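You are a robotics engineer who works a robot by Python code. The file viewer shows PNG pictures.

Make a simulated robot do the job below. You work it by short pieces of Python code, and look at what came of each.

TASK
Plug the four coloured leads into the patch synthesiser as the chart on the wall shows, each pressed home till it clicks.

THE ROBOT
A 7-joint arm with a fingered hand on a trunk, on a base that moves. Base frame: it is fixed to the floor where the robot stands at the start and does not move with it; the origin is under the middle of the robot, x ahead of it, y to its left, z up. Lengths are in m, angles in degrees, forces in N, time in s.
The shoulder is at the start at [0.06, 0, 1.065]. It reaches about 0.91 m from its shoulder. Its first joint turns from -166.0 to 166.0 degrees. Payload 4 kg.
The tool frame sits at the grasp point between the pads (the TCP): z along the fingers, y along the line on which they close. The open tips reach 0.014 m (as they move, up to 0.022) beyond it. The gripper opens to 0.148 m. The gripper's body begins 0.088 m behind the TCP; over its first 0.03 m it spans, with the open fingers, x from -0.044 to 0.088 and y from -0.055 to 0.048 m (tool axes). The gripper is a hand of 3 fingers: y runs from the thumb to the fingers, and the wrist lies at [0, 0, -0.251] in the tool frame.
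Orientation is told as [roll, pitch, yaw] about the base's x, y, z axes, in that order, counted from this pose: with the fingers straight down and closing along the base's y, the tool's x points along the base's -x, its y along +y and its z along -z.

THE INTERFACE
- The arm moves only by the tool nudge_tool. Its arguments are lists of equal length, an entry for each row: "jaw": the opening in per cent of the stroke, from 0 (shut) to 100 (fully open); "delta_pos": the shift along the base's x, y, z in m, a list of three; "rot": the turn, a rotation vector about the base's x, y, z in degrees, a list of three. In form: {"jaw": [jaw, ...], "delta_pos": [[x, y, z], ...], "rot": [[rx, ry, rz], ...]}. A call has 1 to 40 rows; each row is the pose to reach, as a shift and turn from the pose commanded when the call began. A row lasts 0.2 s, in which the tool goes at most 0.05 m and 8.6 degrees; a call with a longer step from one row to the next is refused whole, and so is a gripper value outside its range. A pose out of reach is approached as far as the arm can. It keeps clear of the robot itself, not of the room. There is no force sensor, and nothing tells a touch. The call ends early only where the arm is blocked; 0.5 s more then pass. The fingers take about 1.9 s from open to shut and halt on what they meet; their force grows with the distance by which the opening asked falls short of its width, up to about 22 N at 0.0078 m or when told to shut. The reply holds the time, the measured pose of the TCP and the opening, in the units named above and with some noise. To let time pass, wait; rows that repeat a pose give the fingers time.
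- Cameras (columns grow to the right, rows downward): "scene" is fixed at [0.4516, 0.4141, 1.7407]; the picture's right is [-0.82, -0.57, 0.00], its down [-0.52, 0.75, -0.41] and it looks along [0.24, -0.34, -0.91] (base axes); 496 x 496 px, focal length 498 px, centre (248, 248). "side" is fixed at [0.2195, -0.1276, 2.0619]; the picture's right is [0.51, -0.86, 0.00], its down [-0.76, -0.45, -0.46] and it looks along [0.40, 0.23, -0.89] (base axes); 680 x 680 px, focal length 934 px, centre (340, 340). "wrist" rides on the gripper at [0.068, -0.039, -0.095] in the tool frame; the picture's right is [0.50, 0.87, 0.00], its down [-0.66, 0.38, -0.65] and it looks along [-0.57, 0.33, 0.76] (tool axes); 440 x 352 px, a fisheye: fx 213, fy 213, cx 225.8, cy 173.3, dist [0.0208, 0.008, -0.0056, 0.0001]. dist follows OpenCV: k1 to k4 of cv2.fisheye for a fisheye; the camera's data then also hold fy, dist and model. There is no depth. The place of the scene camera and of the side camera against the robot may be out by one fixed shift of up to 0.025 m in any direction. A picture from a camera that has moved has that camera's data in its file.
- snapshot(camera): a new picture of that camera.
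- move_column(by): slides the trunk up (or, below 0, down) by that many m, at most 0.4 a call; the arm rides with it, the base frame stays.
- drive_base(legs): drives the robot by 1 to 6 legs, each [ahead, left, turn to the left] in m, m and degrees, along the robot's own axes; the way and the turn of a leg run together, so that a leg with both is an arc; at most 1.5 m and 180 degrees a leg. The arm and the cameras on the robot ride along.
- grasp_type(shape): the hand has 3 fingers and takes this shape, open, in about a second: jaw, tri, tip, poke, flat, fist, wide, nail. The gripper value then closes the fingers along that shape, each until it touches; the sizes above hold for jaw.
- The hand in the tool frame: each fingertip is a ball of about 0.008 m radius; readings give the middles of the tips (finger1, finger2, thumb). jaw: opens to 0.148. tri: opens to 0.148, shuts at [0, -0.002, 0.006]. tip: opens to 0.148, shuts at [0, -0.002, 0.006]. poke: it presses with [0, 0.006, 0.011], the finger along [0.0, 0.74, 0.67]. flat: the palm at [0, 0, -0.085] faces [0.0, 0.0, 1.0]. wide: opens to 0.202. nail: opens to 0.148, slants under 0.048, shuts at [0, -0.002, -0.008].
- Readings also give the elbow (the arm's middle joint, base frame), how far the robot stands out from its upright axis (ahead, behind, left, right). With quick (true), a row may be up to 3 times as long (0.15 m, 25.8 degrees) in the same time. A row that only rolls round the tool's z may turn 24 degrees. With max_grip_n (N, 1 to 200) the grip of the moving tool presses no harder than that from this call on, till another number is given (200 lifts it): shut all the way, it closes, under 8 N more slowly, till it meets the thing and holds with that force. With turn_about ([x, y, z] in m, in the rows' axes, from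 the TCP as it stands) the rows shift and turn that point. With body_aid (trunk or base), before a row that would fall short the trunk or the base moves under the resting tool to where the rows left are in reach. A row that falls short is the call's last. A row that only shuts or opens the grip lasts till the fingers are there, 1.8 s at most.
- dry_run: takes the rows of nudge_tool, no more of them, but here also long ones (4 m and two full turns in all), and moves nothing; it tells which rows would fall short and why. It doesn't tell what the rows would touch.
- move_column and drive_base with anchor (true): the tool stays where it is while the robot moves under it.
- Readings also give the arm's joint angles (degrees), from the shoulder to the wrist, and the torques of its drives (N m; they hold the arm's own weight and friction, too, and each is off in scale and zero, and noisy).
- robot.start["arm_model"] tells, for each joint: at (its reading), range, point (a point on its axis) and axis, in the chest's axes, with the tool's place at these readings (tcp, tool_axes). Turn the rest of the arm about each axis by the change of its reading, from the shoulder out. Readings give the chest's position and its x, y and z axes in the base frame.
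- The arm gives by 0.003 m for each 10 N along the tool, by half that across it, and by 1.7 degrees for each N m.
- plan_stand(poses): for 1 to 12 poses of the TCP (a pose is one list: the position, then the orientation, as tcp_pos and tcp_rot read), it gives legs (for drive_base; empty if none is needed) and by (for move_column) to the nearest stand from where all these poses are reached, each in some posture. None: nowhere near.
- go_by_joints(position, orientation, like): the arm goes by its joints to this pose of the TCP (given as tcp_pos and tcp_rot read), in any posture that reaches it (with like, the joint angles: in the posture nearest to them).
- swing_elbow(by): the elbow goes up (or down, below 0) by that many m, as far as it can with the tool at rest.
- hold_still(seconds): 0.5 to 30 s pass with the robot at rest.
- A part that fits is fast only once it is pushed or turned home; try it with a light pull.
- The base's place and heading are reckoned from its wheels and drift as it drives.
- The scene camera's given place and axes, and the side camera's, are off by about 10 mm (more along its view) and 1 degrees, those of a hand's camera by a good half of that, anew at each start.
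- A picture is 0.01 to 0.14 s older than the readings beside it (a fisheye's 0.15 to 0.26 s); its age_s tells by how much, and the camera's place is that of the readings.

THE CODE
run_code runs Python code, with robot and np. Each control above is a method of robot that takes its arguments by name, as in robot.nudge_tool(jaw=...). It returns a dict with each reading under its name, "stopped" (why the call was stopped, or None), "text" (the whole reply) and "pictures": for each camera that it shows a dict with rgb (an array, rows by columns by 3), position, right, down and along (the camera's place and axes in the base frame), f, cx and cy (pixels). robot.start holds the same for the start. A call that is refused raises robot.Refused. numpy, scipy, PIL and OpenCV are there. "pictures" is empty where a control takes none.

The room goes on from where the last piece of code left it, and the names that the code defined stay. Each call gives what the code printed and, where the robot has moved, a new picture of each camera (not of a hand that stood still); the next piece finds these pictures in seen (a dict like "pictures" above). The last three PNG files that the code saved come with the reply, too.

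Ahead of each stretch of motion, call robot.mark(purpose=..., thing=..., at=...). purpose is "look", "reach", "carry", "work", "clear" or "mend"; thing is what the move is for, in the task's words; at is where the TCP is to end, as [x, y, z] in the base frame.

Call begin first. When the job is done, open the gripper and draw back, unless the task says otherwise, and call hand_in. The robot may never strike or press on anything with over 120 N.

Request:
begin()

```text
The code runs in /workdir/runs/start0.
time_s: 0.0
tcp_pos: [0.41, -0.0574, 1.0322]
tcp_rot: [0.0, 0.0, 0.0]
width: 0.1481
shape: jaw
fingertips: [[0.0703, 0.0415, 0.0064], [-0.0715, 0.0407, 0.0067], [-0.0001, -0.081, 0.0065]]
joint angles: [9.7, 2.6, 0.5, 114.8, 0.0, 62.6, -99.2]
joint torques: [0.14, -8.61, 0.05, -6.09, -0.03, 0.01, 0.06]
elbow: [0.1107, -0.0087, 1.4013]
trunk travel left (down, up): [-0.5, 0.09]
robot x, y, heading: [0.0008, -0.0028, 0.0]
stands out: [0.494, 0.285, 0.328, 0.261]
chest position: [0.0003, -0.0006, 1.0655]
chest axes: [[1.0, 0.0, 0.0], [0.0, 1.0, -0.0001], [0.0, 0.0001, 1.0]]
at 0 s; pictures: scene, wrist, side
```

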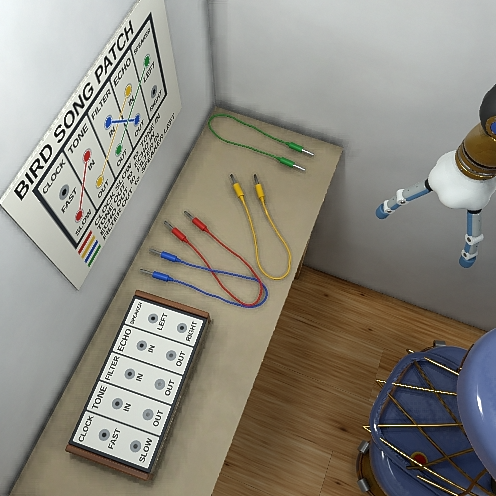

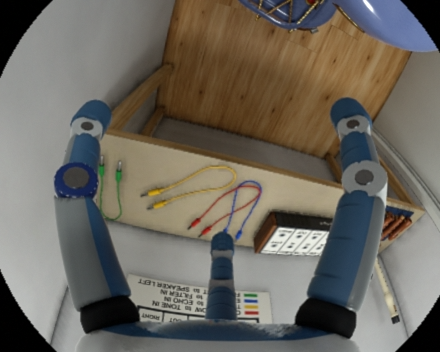

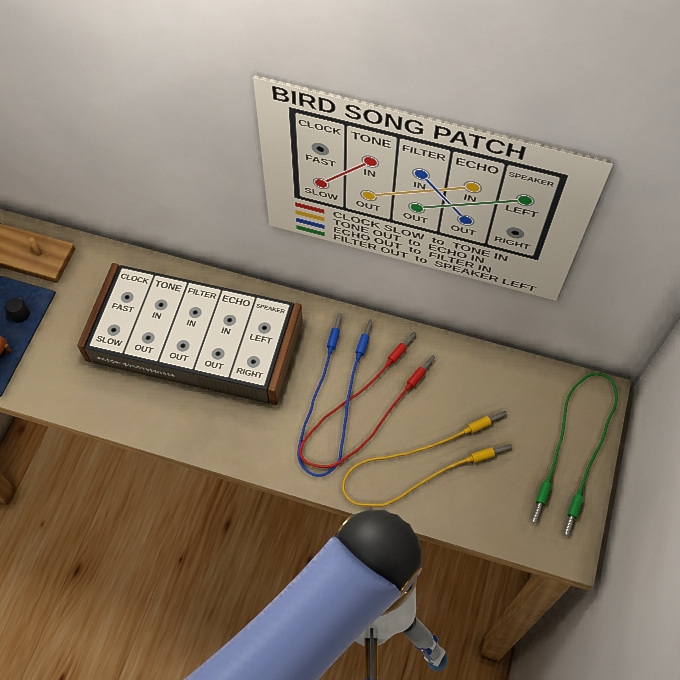

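```python
import numpy as np, cv2, json
from PIL import Image
s=robot.start
for k,v in s.items():
    if k not in('pictures','text'): print(k,v)
for c,p in s['pictures'].items():
    print(c,{k:v for k,v in p.items() if k!='rgb'})
def crop(img,x0,y0,x1,y1,sc,name):
    im=Image.fromarray(img[y0:y1,x0:x1]).resize(((x1-x0)*sc,(y1-y0)*sc),Image.LANCZOS); im.save(name)
P=s['pictures']
crop(P['side']['rgb'],240,60,630,310,3,'a.png')
crop(P['side']['rgb'],280,300,640,550,4,'b.png')
crop(P['side']['rgb'],60,240,320,420,5,'c.png')
```

```text
stopped None
time_s 0.0
tcp_pos [0.41, -0.0574, 1.0322]
tcp_rot [0.0, 0.0, 0.0]
width 0.1481
shape jaw
fingertips [[0.0703, 0.0415, 0.0064], [-0.0715, 0.0407, 0.0067], [-0.0001, -0.081, 0.0065]]
joint angles [9.7, 2.6, 0.5, 114.8, 0.0, 62.6, -99.2]
joint torques [0.14, -8.61, 0.05, -6.09, -0.03, 0.01, 0.06]
elbow [0.1107, -0.0087, 1.4013]
trunk travel left (down, up) [-0.5, 0.09]
robot x, y, heading [0.0008, -0.0028, 0.0]
stands out [0.494, 0.285, 0.328, 0.261]
chest position [0.0003, -0.0006, 1.0655]
chest axes [[1.0, 0.0, 0.0], [0.0, 1.0, -0.0001], [0.0, 0.0001, 1.0]]
arm_model {'at': [9.75, 2.58, 0.5, 114.8, -0.03, 62.61, -99.24], 'range': [[-164.0, 164.0], [-84.0, 118.0], [-147.0, 147.0], [2.0, 147.0], [-164.0, 164.0], [-115.0, 115.0], [-172.0, 172.0]], 'point': [[0.06, 0.0, -0.1617], [0.06, -0.0001, 0.0002], [0.0645, -0.0008, 0.1011], [0.1109, -0.0085, 0.3348], [0.2182, -0.026, 0.3196], [0.4109, -0.0573, 0.2185], [0.4109, -0.0573, 0.1485]], 'axis': [[0.0, 0.0001, -1.0], [0.1693, 0.9856, 0.0001], [0.0444, -0.0077, 0.999], [0.1607, 0.987, 0.0005], [0.8764, -0.1425, -0.46], [0.1605, 0.987, 0.0], [0.0001, 0.0, -1.0]], 'slides': [False, False, False, False, False, False, False], 'tcp': [0.4109, -0.0573, -0.0322], 'tool_axes': [[-1.0, 0.0,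 -0.0001], [0.0, 1.0, 0.0], [0.0001, 0.0, -1.0]]}
scene {'position': array([0.4516, 0.4141, 1.7407]), 'right': array([-0.8203, -0.572 ,  0.    ]), 'down': array([-0.5214,  0.7477, -0.4111]), 'along': array([ 0.2351, -0.3372, -0.9116]), 'f': 498.1, 'cx': 248.0, 'cy': 248.0, 'age_s': 0.12}
wrist {'position': array([ 0.3428, -0.0963,  1.1269]), 'right': array([-4.982e-01,  8.670e-01, -6.000e-04]), 'down': array([0.656 , 0.3774, 0.6536]), 'along': array([ 0.567 ,  0.3253, -0.7567]), 'f': 213.0, 'cx': 225.8, 'cy': 173.3, 'fy': 213.0, 'dist': array([ 0.0208,  0.008 , -0.0056,  0.0001]), 'model': 'fisheye', 'age_s': 0.189}
side {'position': array([ 0.2195, -0.1276,  2.0619]), 'right': array([ 0.5061, -0.8625,  0.    ]), 'down': array([-0.7639, -0.4482, -0.4644]), 'along': array([ 0.4005,  0.235 , -0.8856]), 'f': 934.1, 'cx': 340.0, 'cy': 340.0, 'age_s': 0.104}
at 0 s; pictures: a.png, b.png, c.png
```

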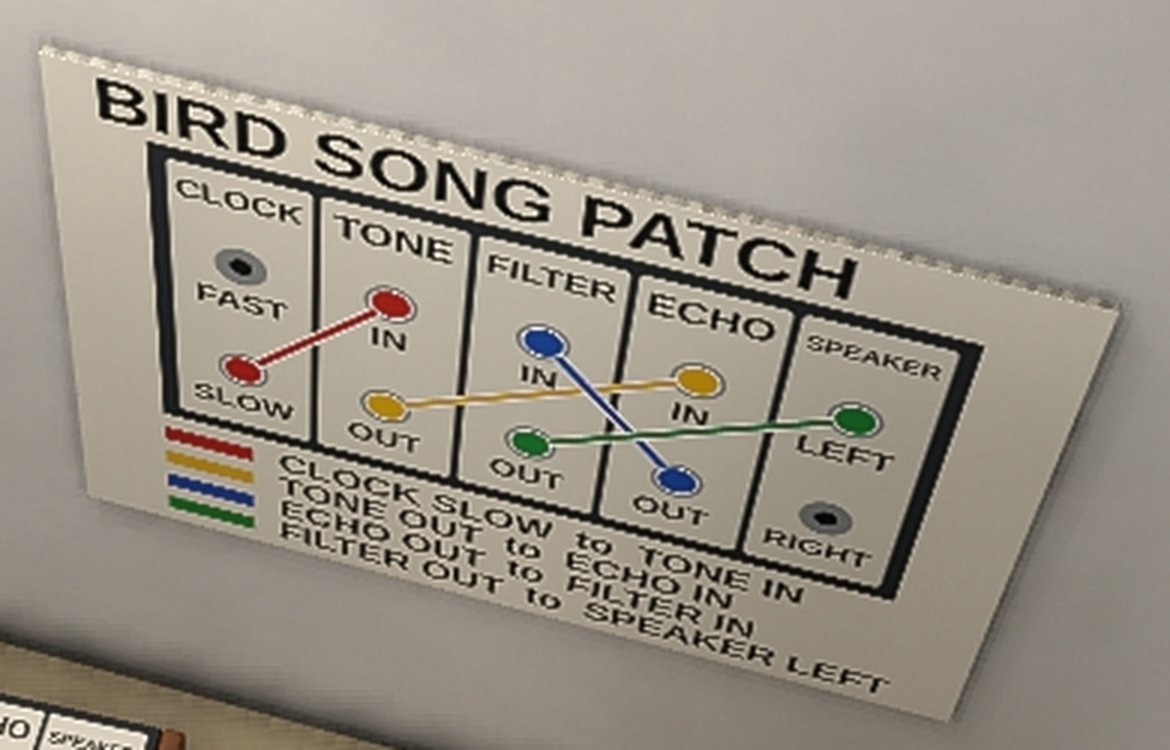

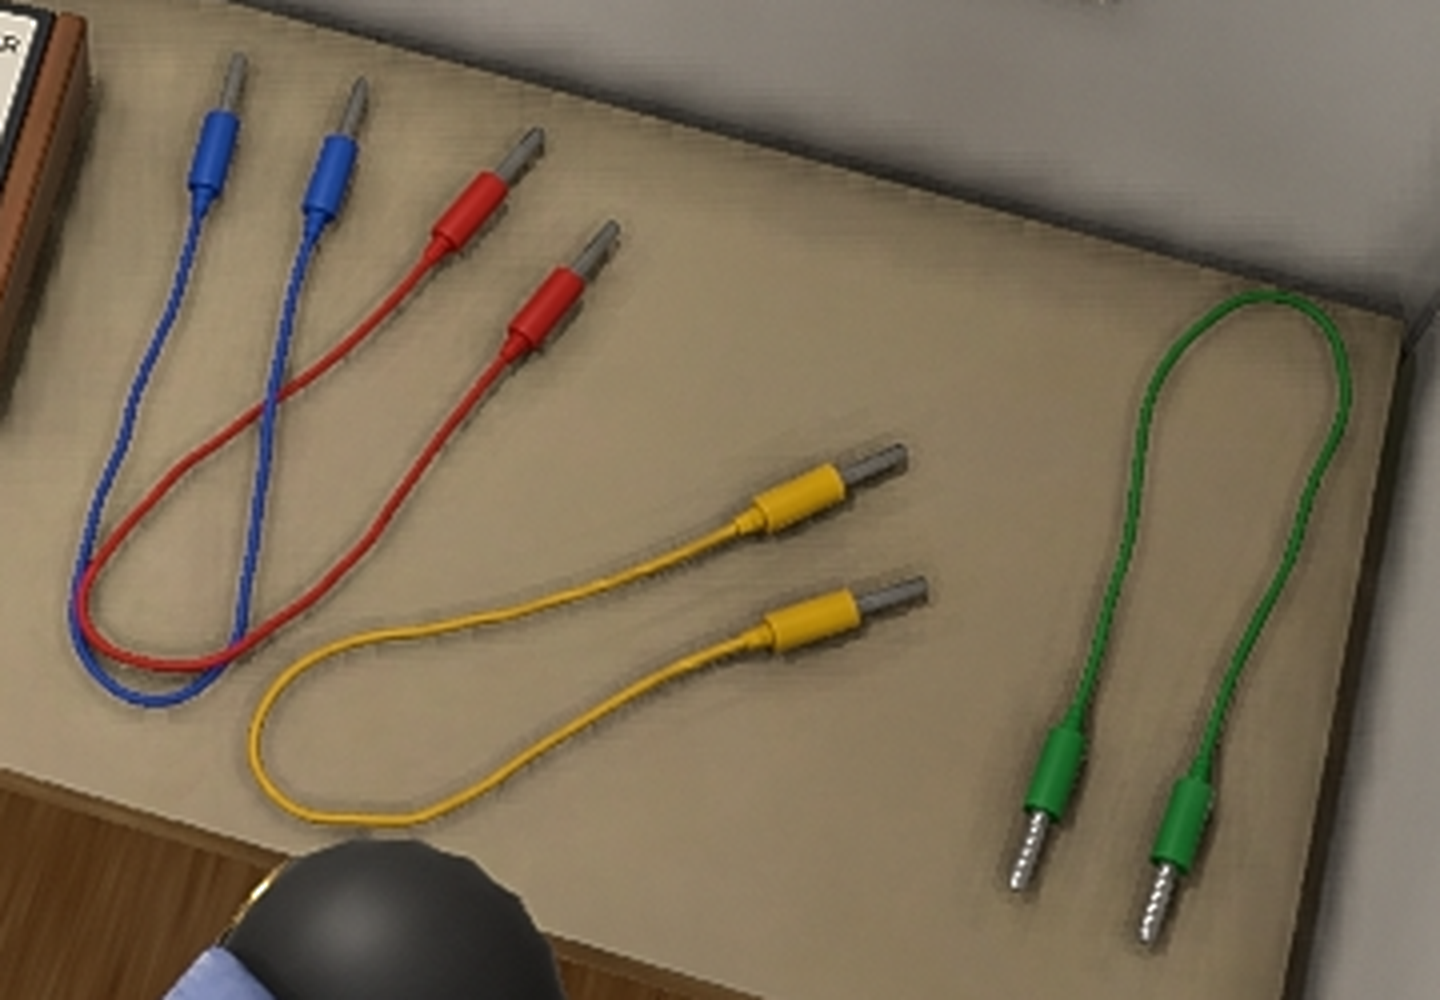

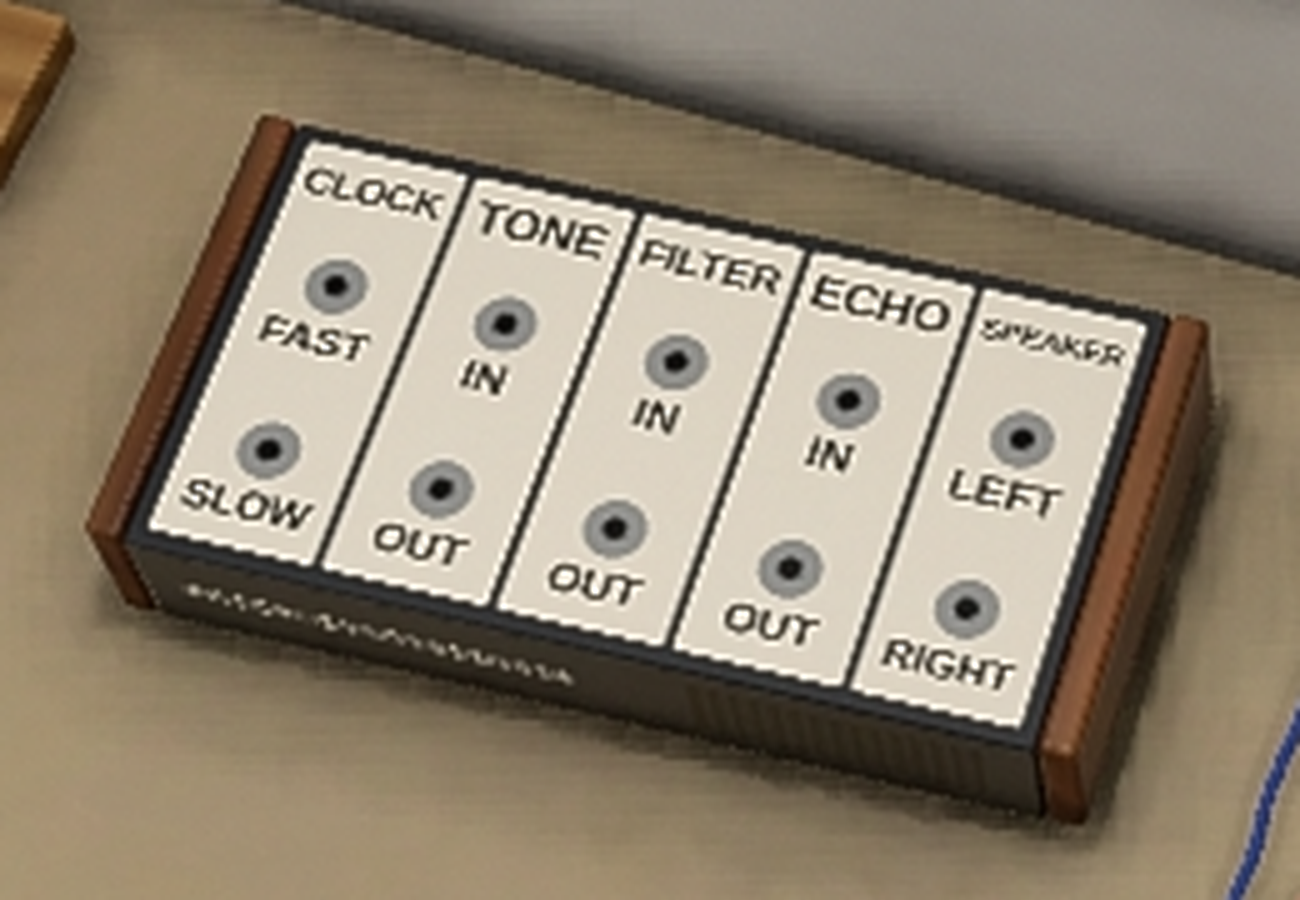

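```python
def snap(c,n=1):
    ims=[]
    for i in range(n):
        r=robot.snapshot(camera=c)
        p=r['pictures'][c]
        ims.append(p['rgb'].astype(np.float32))
    p=dict(p); p['f32']=np.mean(ims,0); p['rgb']=np.clip(p['f32']+.5,0,255).astype(np.uint8)
    return p
r=robot.snapshot(camera='scene'); print(r.keys()); print(r['text'])
S0={c:snap(c,6) for c in ('scene','side','wrist')}
crop(S0['scene']['rgb'],50,280,230,490,6,'a.png')
crop(S0['scene']['rgb'],130,100,350,320,6,'b.png')
crop(S0['wrist']['rgb'],80,130,430,300,4,'c.png')
```

```text
dict_keys(['stopped', 'text', 'taken', 'pictures'])
taken
at 0 s; pictures: a.png, b.png, c.png
```

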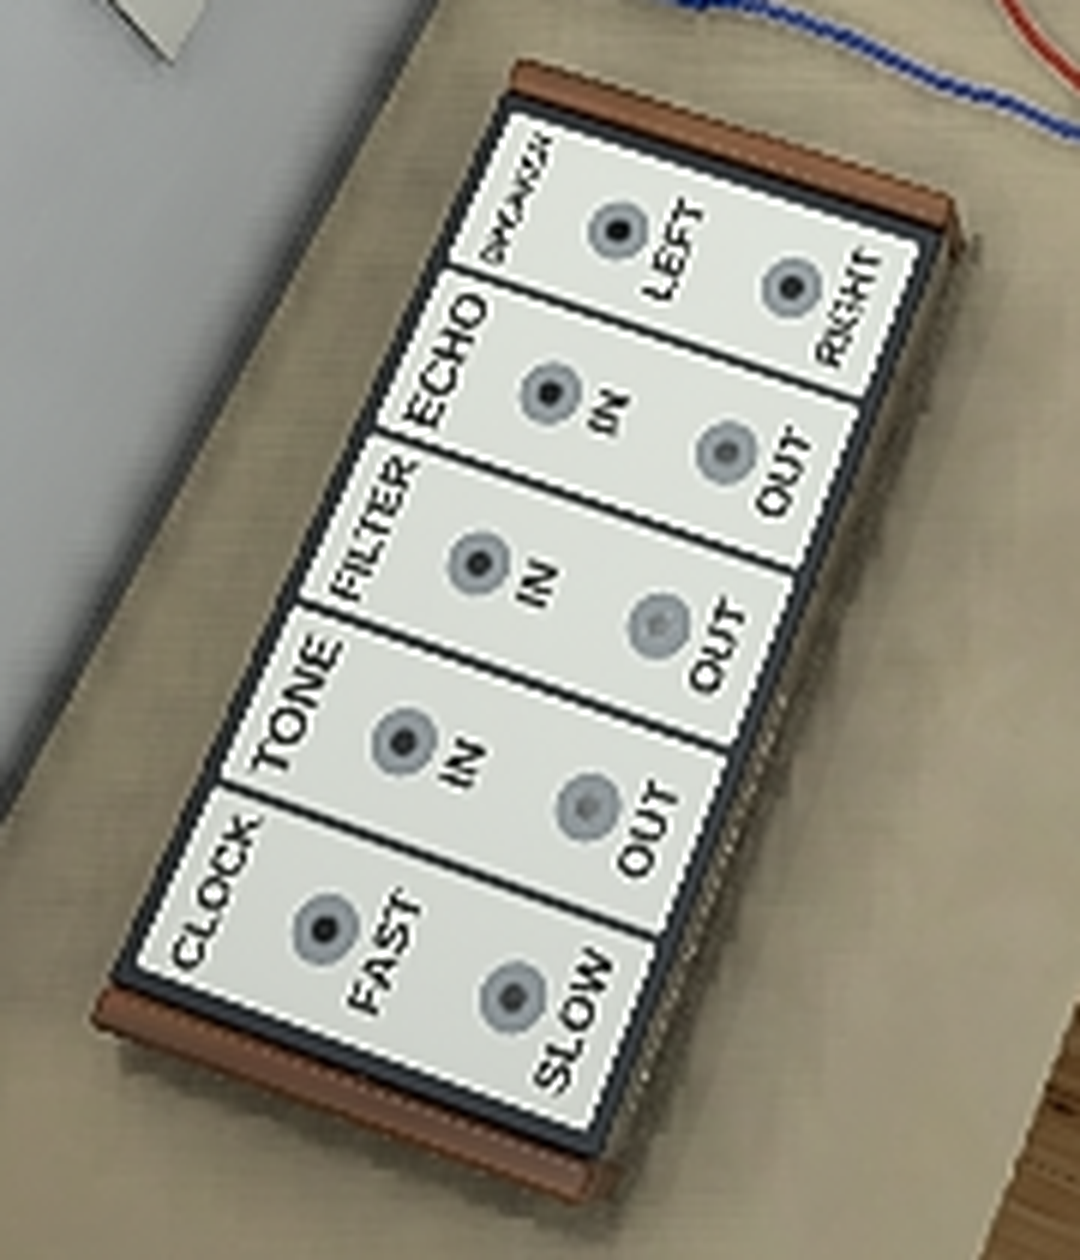

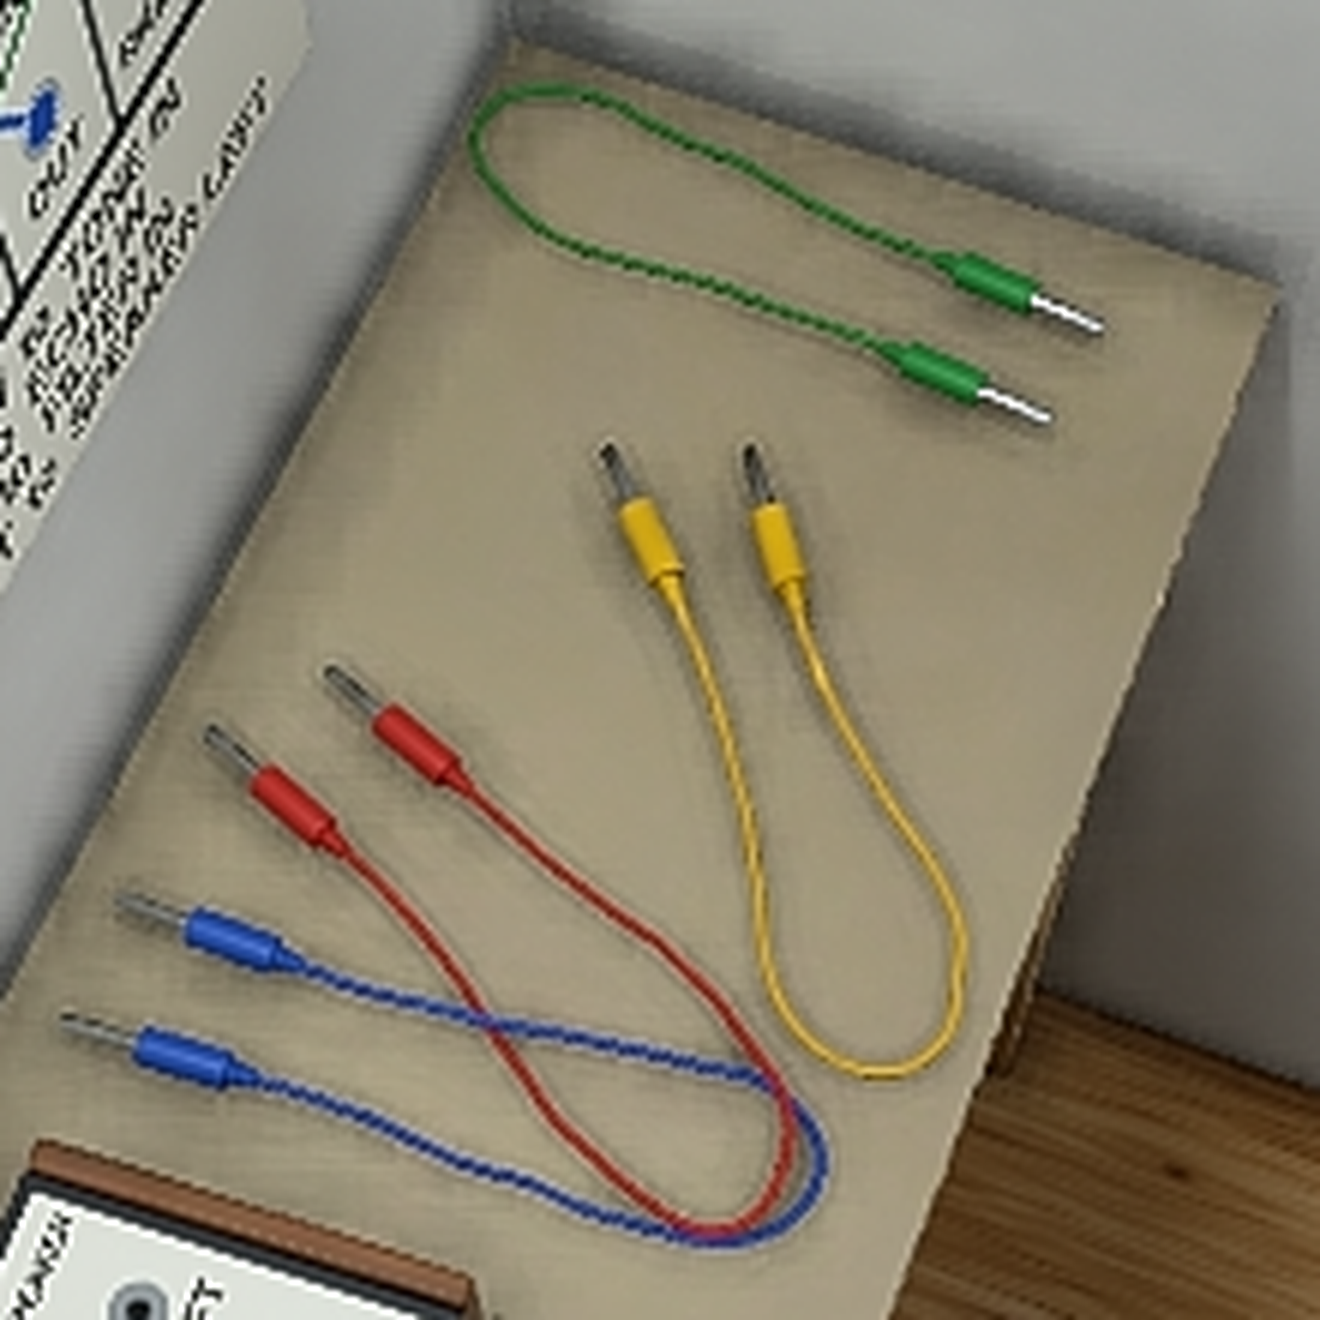

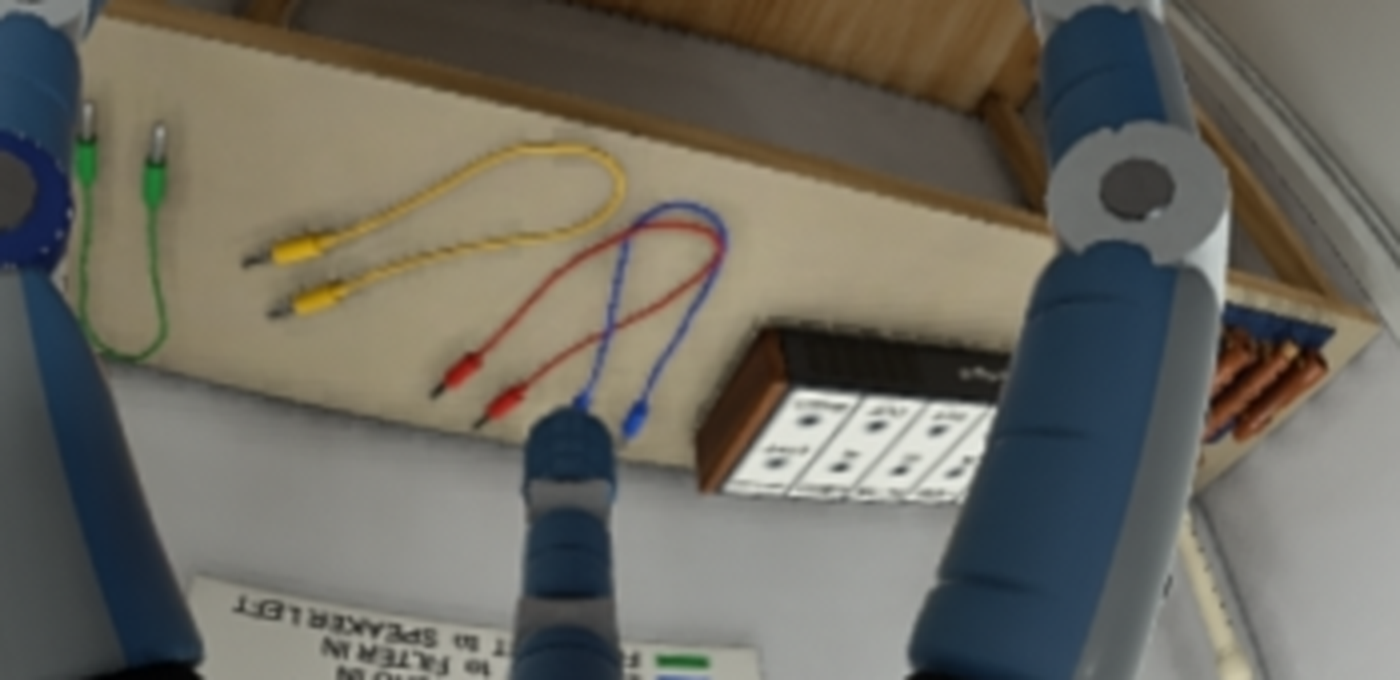

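```python
from scipy.spatial.transform import Rotation as Rot
from scipy.optimize import least_squares
def camR(p): return np.array([p['right'],p['down'],p['along']],float).T
def orth(R):
    U,_,Vt=np.linalg.svd(R); return U@Vt
def proj(p,X,R=None,t=None):
    R=camR(p) if R is None else R; t=np.array(p['position']) if t is None else t
    Y=(np.atleast_2d(X)-t)@R
    if 'dist' in p:
        r=np.hypot(Y[:,0],Y[:,1]); th=np.arctan2(r,Y[:,2]); k=p['dist']
        td=th*(1+k[0]*th**2+k[1]*th**4+k[2]*th**6+k[3]*th**8)
        s=td/np.maximum(r,1e-12)
        return np.c_[p['f']*Y[:,0]*s+p['cx'],p['fy']*Y[:,1]*s+p['cy']]
    return np.c_[p['f']*Y[:,0]/Y[:,2]+p['cx'],p['f']*Y[:,1]/Y[:,2]+p['cy']]
def ray(p,uv,R=None):
    R=camR(p) if R is None else R
    x=(uv[0]-p['cx'])/p['f']; y=(uv[1]-p['cy'])/p['f']
    if 'dist' in p:
        td=np.hypot(x,y); th=td;k=p['dist']
        for i in range(30): th=td/(1+k[0]*th**2+k[1]*th**4+k[2]*th**6+k[3]*th**8)
        d=np.array([np.sin(th)*x/td,np.sin(th)*y/td,np.cos(th)])
    else: d=np.array([x,y,1.])
    d=R@d; return d/np.linalg.norm(d)
def tri(obs):
    A=np.zeros((3,3));b=np.zeros(3)
    for p,uv in obs:
        d=ray(p,uv);M=np.eye(3)-np.outer(d,d);A+=M;b+=M@np.array(p['position'])
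    return np.linalg.solve(A,b)
def c2(pt,x0,y0,sc): return np.array([x0+pt[0]/sc,y0+pt[1]/sc])
names=['FAST','TIN','FIN','EIN','LEFT','SLOW','TOUT','FOUT','EOUT','RIGHT']
sd=[(335,286),(505,323),(676,361),(848,400),(1022,439),(268,450),(441,489),(615,528),(790,568),(967,608)]
sc_=[(325,930),(403,742),(479,563),(550,393),(618,230),(512,997),(588,807),(659,626),(726,452),(791,287)]
O={}
for n,a,b in zip(names,sd,sc_): O[n]={'side':c2(a,60,240,5),'scene':c2(b,50,280,6)}
for n,a in dict(RIGHT=(808,420),EOUT=(876,426),FOUT=(938,430),LEFT=(776,462),EIN=(845,467),FIN=(904,469),TIN=(958,472)).items(): O[n]['wrist']=c2(a,80,130,4)
pl_side=dict(b1=[(239,54),(223,113),(203,190)],b2=[(362,78),(342,137),(318,213)],r1=[(541,130),(496,179),(445,243)],r2=[(617,222),(573,274),(520,341)],y1=[(906,456),(840,480),(760,515)],y2=[(927,587),(856,607),(772,634)],g1=[(1017,890),(1041,814),(1068,733)],g2=[(1145,943),(1168,866),(1195,783)])
pl_scene=dict(b1=[(62,1019),(138,1044),(228,1072)],b2=[(118,901),(189,925),(278,954)],r1=[(207,728),(260,778),(328,833)],r2=[(326,667),(382,715),(452,771)],y1=[(604,445),(634,503),(668,577)],y2=[(748,446),(769,507),(790,583)],g1=[(1054,420),(980,391),(902,357)],g2=[(1104,329),(1032,299),(955,267)])
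for k in pl_side:
    for j,s_ in enumerate('tfb'):
        O[k+s_]={'side':c2(pl_side[k][j],280,300,4),'scene':c2(pl_scene[k][j],130,100,6)}
    O[k+'m']={c:(O[k+'f'][c]+O[k+'b'][c])/2 for c in('side','scene')}
for n,a in dict(g1m=(154,184),g2m=(86,163),y2m=(296,250),y1m=(316,298),r2m=(462,371),r1m=(506,401),b1m=(635,419),y2t=(243,263),y1t=(268,316),r2t=(431,396),r1t=(476,426),g1t=(161,122),g2t=(88,101)).items(): O[n]['wrist']=c2(a,80,130,4)
np.set_printoptions(precision=4,suppress=True,linewidth=160)
for n,o in O.items():
    X=tri([(S0[c],o[c]) for c in('side','scene')])
    X2=tri([(S0[c],o[c]) for c in o])
    print(n,X,[np.round(proj(S0[c],X)[0]-o[c],1) for c in o],X2 if 'wrist' in o else '')
```

```text
FAST [0.6761 0.5067 0.8478] [array([ 3.3, -3.2]), array([2.5, 3.3])] 
TIN [0.6919 0.4557 0.8469] [array([ 3.1, -3.3]), array([2.5, 3.1]), array([4. , 6.8])] [0.7012 0.4615 0.8181]
FIN [0.7072 0.4044 0.8465] [array([ 3. , -3.3]), array([2.4, 2.9]), array([3.6, 7.2])] [0.7161 0.4088 0.8186]
EIN [0.7229 0.3535 0.8449] [array([ 2.9, -3.5]), array([2.5, 2.9]), array([3.2, 6.8])] [0.731  0.3562 0.8202]
LEFT [0.7386 0.3023 0.8437] [array([ 2.9, -3.6]), array([2.5, 2.8]), array([4. , 6.9])] [0.7477 0.3032 0.8188]
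SLOW [0.6218 0.4907 0.846 ] [array([ 3.8, -3.3]), array([2.6, 3.7])] 
TOUT [0.6371 0.4395 0.8453] [array([ 3.5, -3.3]), array([2.5, 3.4])] 
FOUT [0.6526 0.3884 0.8443] [array([ 3.3, -3.4]), array([2.5, 3.2]), array([4.9, 6.7])] [0.6609 0.3916 0.8178]
EOUT [0.6683 0.3372 0.8435] [array([ 3.3, -3.6]), array([2.5, 3.1]), array([4.7, 6.7])] [0.6762 0.3389 0.8186]
RIGHT [0.6838 0.286  0.8425] [array([ 3.2, -3.6]), array([2.5, 3. ]), array([4.7, 6.9])] [0.6917 0.2862 0.8186]
b1t [0.8395 0.2319 0.7966] [array([ 2.6, -3.8]), array([2.5, 2.6])] 
b1f [0.8135 0.2241 0.796 ] [array([ 2.5, -3.5]), array([2.2, 2.4])] 
b1b [0.7826 0.2142 0.7934] [array([ 2.8, -3.7]), array([2.4, 2.6])] 
b1m [0.798  0.2192 0.7947] [array([ 2.6, -3.6]), array([2.3, 2.5]), array([2.8, 6. ])] [0.8066 0.2183 0.7723]
b2t [0.8545 0.1862 0.7937] [array([ 2.1, -3.2]), array([2. , 2.1])] 
b2f [0.8278 0.1797 0.7949] [array([ 2.3, -3.3]), array([2.1, 2.2])] 
b2b [0.7951 0.171  0.7955] [array([ 2.7, -3.7]), array([2.3, 2.5])] 
b2m [0.8114 0.1753 0.7952] [array([ 2.5, -3.5]), array([2.2, 2.4])] 
r1t [0.8712 0.1158 0.7923] [array([ 2.4, -3.7]), array([2.2, 2.3]), array([0.7, 5.4])] [0.8784 0.1145 0.7737]
r1f [0.8437 0.1205 0.792 ] [array([ 2.4, -3.6]), array([2.2, 2.3])] 
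r1b [0.8103 0.1239 0.792 ] [array([ 2.7, -3.8]), array([2.3, 2.5])] 
r1m [0.8269 0.1222 0.792 ] [array([ 2.6, -3.7]), array([2.3, 2.4]), array([1.5, 5.6])] [0.8339 0.1204 0.7731]
r2t [0.8516 0.072  0.7916] [array([ 2.6, -3.9]), array([2.3, 2.5]), array([1.1, 5.6])] [0.8586 0.0695 0.773 ]
r2f [0.8234 0.0759 0.7917] [array([ 2.6, -3.8]), array([2.3, 2.4])] 
r2b [0.789  0.0797 0.7918] [array([ 2.9, -4. ]), array([2.4, 2.6])] 
r2m [0.8061 0.0779 0.7918] [array([ 2.8, -3.9]), array([2.3, 2.5]), array([1.5, 5.1])] [0.8118 0.0754 0.7755]
y1t [ 0.8257 -0.0649  0.7832] [array([ 3.4, -5. ]), array([2.7, 3. ]), array([-0.2,  2.8])] [ 0.8284 -0.0666  0.7747]
y1f [ 0.801  -0.0484  0.7886] [array([ 3.1, -4.4]), array([2.4, 2.7])] 
y1b [ 0.7725 -0.0294  0.7898] [array([ 3. , -4.1]), array([2.3, 2.6])] 
y1m [ 0.7867 -0.0389  0.7892] [array([ 3. , -4.2]), array([2.3, 2.6]), array([0.2, 4.6])] [ 0.7906 -0.0416  0.7759]
y2t [ 0.7809 -0.0943  0.7856] [array([ 3.3, -4.7]), array([2.5, 2.8]), array([-0.7,  3.4])] [ 0.7834 -0.0961  0.7761]
y2f [ 0.7591 -0.0756  0.7885] [array([ 3.2, -4.4]), array([2.4, 2.7])] 
y2b [ 0.7349 -0.054   0.787 ] [array([ 3.3, -4.4]), array([2.4, 2.7])] 
y2m [ 0.747  -0.0647  0.7877] [array([ 3.2, -4.4]), array([2.4, 2.7]), array([0.1, 3.6])] [ 0.7495 -0.067   0.7779]
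g1t [ 0.6942 -0.1707  0.7841] [array([ 3.3, -4.4]), array([2.3, 2.6]), array([-2.3,  3. ])] [ 0.6954 -0.1717  0.7757]
g1f [ 0.7243 -0.1664  0.7829] [array([ 3.3, -4.4]), array([2.3, 2.6])] 
g1b [ 0.7566 -0.162   0.7833] [array([ 3.3, -4.5]), array([2.4, 2.7])] 
g1m [ 0.7404 -0.1642  0.7831] [array([ 3.3, -4.5]), array([2.3, 2.7]), array([-1. ,  1.7])] [ 0.7414 -0.1649  0.7782]
g2t [ 0.7004 -0.2173  0.7826] [array([ 3.5, -4.6]), array([2.3, 2.7]), array([-2.3,  1.9])] [ 0.7015 -0.2178  0.7764]
g2f [ 0.7301 -0.213   0.7829] [array([ 3.5, -4.7]), array([2.4, 2.7])] 
g2b [ 0.7628 -0.2088  0.7827] [array([ 3.3, -4.6]), array([2.3, 2.7])] 
g2m [ 0.7464 -0.2109  0.7828] [array([ 3.4, -4.7]), array([2.4, 2.7]), array([-1.6,  1.1])] [ 0.7472 -0.2109  0.7789]
at 0 s; pictures: none, as the robot has not moved
```

```python
crop(S0['scene']['rgb'],360,70,496,290,6,'a.png')
crop(S0['wrist']['rgb'],0,0,440,352,3,'b.png')
crop(S0['side']['rgb'],320,560,480,680,7,'c.png')
def toolR(rot): return Rot.from_euler('xyz',rot,degrees=True).as_matrix()@np.diag([-1.,1,-1])
R=toolR(s['tcp_rot']); tips=np.array(s['tcp_pos'])+np.array(s['fingertips'])@R.T
print(tips)
for c in S0: print(c,proj(S0[c],tips))
```

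```text
[[ 0.3397 -0.0159  1.0258]
 [ 0.4815 -0.0167  1.0255]
 [ 0.4101 -0.1384  1.0257]]
scene [[466.3749 267.868 ]
 [385.4209 220.948 ]
 [458.5066 189.3532]]
side [[306.5631 659.4903]
 [372.9054 546.1386]
 [439.6584 660.7572]]
wrist [[354.1261 105.3334]
 [225.7699 235.8979]
 [ 99.5643 104.9507]]
at 0 s; pictures: a.png, b.png, c.png
```

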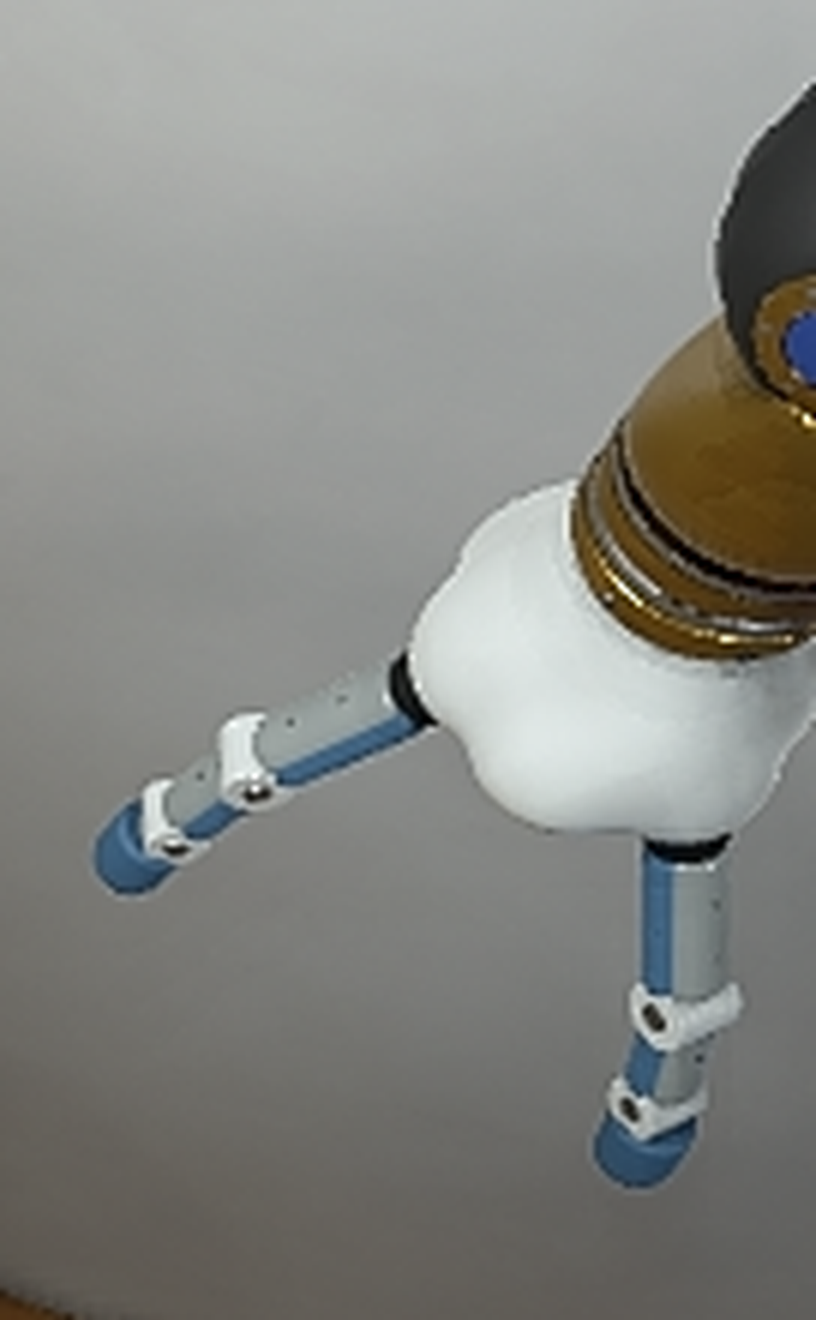

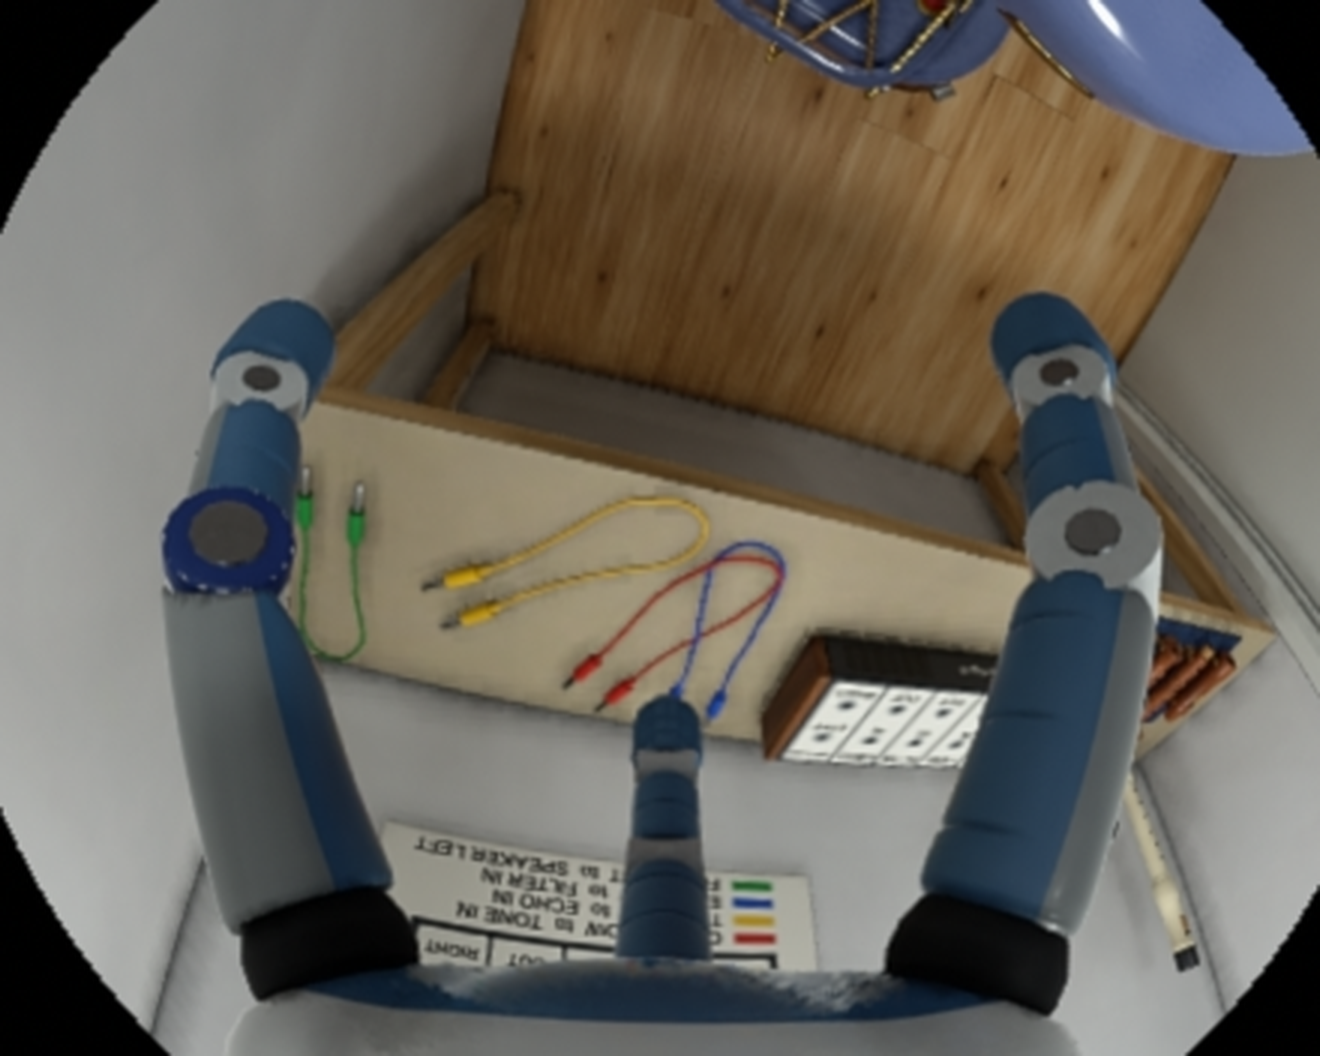

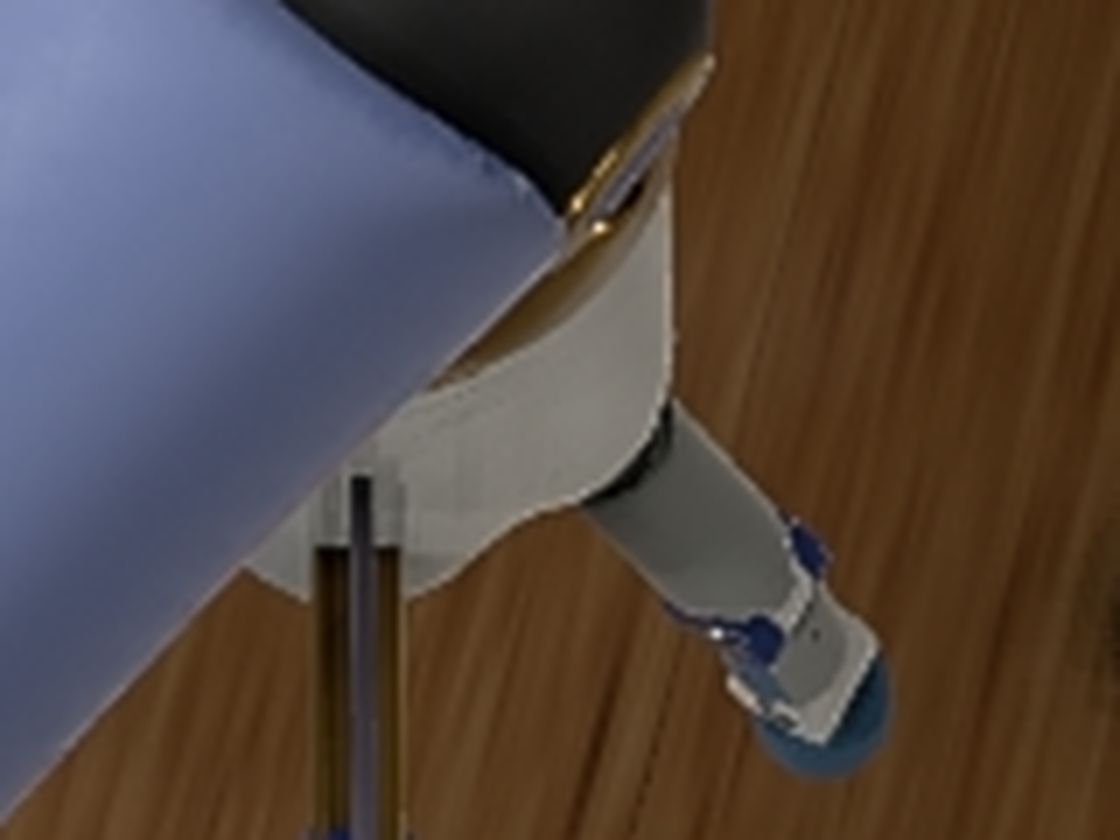

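```python
tipobs=[('scene',0,(466.3,262.5)),('scene',1,(382.2,213.7)),('side',2,(438,663.4)),('wrist',0,(347.3,111)),('wrist',1,(222.3,241.3)),('wrist',2,(96,113))]
tipsN=np.array([[.071,.041,.006],[-.071,.041,.006],[0,-.082,.006]])
tipsW=np.array([.4105,-.0574,1.0325])+tipsN@R.T
keys=list(O); cams=['side','scene','wrist']
X0=np.array([tri([(S0[c],O[k][c]) for c in O[k]]) for k in keys])
def unpack(x):
    C={}
    for i,c in enumerate(cams):
        d=x[6*i:6*i+6]; sh=x[18:21] if c!='wrist' else 0
        C[c]=(Rot.from_rotvec(d[3:]).as_matrix()@orth(camR(S0[c])),S0[c]['position']+d[:3]+sh)
    return C,x[21],x[22],x[23:].reshape(-1,3)
def res(x):
    C,zs,zp,X=unpack(x); r=[]
    for k,Xk in zip(keys,X):
        for c,uv in O[k].items(): r+=list((proj(S0[c],Xk,*C[c])[0]-uv)/(0.25 if k in names and c!='wrist' else 0.5))
        r.append((Xk[2]-(zs if k in names else zp))/0.0007)
    for c,i,uv in tipobs: r+=list((proj(S0[c],tipsW[i],*C[c])[0]-uv)/1.2)
    for i,c in enumerate(cams):
        k=.55 if c=='wrist' else 1
        r+=list(x[6*i:6*i+3]/(.007*k))+list(x[6*i+3:6*i+6]/(np.radians(.7)*k))
    r+=list(x[18:21]/.012)
    return np.array(r)
sol=least_squares(res,np.r_[np.zeros(21),.82,.775,X0.ravel()])
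C0,zs,zp,X=unpack(sol.x); print(sol.cost,sol.x[:21].reshape(-1,3),zs,zp)
W0=dict(zip(keys,X))
for k in names: print(k,W0[k])
for k in pl_side:
    t,f,b=[W0[k+q] for q in 'tfb']; print(k,W0[k+'m'],'pin',np.linalg.norm(t-f).round(4),'barrel',np.linalg.norm(b-f).round(4),'az',np.degrees(np.arctan2(*(t-b)[[1,0]])).round(1))
def onz(c,uv,z,C=None,p=None):
    C=C or C0; p=p or S0[c]
    d=ray(p,uv,C[c][0]); t=C[c][1]; return t+d*(z-t[2])/d[2]
zt=zp-.007
print('table corners',[onz('side',uv,zt) for uv in[(631,380),(595,585),(0,410),(0,210),(340,301)]])
print([onz('scene',uv,zt) for uv in[(216,107),(343,148),(279,318),(131,265),(50,417),(215,490)]])
print('synth',[onz('side',c2(uv,60,240,5),zs) for uv in[(262,116),(1205,320),(1075,755),(87,527)]])
cord=dict(r=[(445,243),(330,360),(272,405),(180,470),(100,555),(85,610),(110,650),(180,667),(235,645),(310,600),(370,540),(440,440),(520,341)],y=[(760,515),(600,590),(480,620),(350,640),(280,680),(252,745),(275,800),(330,820),(420,817),(520,765),(660,680),(772,634)])
for k,v in cord.items():
    Q=np.array([onz('side',c2(uv,280,300,4),zt+.002) for uv in v]); print(k,np.linalg.norm(np.diff(Q,axis=0),axis=1).sum())
```

```text
31.96161508513432 [[ 0.0057  0.0022 -0.0102]
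 [-0.0055 -0.0012  0.0033]
 [-0.0043 -0.002   0.0021]
 [-0.0025  0.0097 -0.0018]
 [-0.0052  0.0003  0.0008]
 [ 0.      0.0056 -0.0013]
 [ 0.004   0.0004 -0.024 ]] 0.8184417897744933 0.7721813785444861
FAST [0.6754 0.5013 0.8182]
TIN [0.6909 0.4501 0.8184]
FIN [0.706  0.3987 0.8186]
EIN [0.7212 0.3477 0.8187]
LEFT [0.7366 0.2964 0.8185]
SLOW [0.6207 0.4848 0.8182]
TOUT [0.6358 0.4334 0.8184]
FOUT [0.6512 0.3823 0.8184]
EOUT [0.6665 0.3312 0.8185]
RIGHT [0.6818 0.28   0.8185]
b1 [0.7948 0.2133 0.7721] pin 0.0271 barrel 0.0333 az 17.2
b2 [0.8083 0.17   0.7723] pin 0.0269 barrel 0.0335 az 14.4
r1 [0.8224 0.1172 0.772 ] pin 0.0276 barrel 0.0334 az -7.4
r2 [0.8019 0.0732 0.7723] pin 0.0281 barrel 0.0343 az -7.2
y1 [ 0.7818 -0.0421  0.7722] pin 0.0271 barrel 0.0332 az -34.9
y2 [ 0.7422 -0.0674  0.7724] pin 0.0273 barrel 0.0324 az -41.5
g1 [ 0.7345 -0.1647  0.7723] pin 0.0297 barrel 0.0321 az -172.1
g2 [ 0.7403 -0.2105  0.7724] pin 0.0295 barrel 0.0324 az -172.3
table corners [array([ 0.9643, -0.2033,  0.7652]), array([ 0.6556, -0.2786,  0.7652]), array([0.4459, 0.5737, 0.7652]), array([0.7219, 0.8064, 0.7652]), array([0.859 , 0.2396, 0.7652])]
[array([ 0.9612, -0.2028,  0.7652]), array([ 0.6516, -0.2761,  0.7652]), array([0.5505, 0.1466, 0.7652]), array([0.8625, 0.2273, 0.7652]), array([0.7896, 0.5395, 0.7652]), array([0.4731, 0.4649, 0.7652])]
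synth [array([0.7122, 0.5559, 0.8184]), array([0.7983, 0.2715, 0.8184]), array([0.6585, 0.2285, 0.8184]), array([0.5731, 0.5143, 0.8184])]
r 0.4275348541740929
y 0.4315106751453623
at 0 s; pictures: none, as the robot has not moved
```

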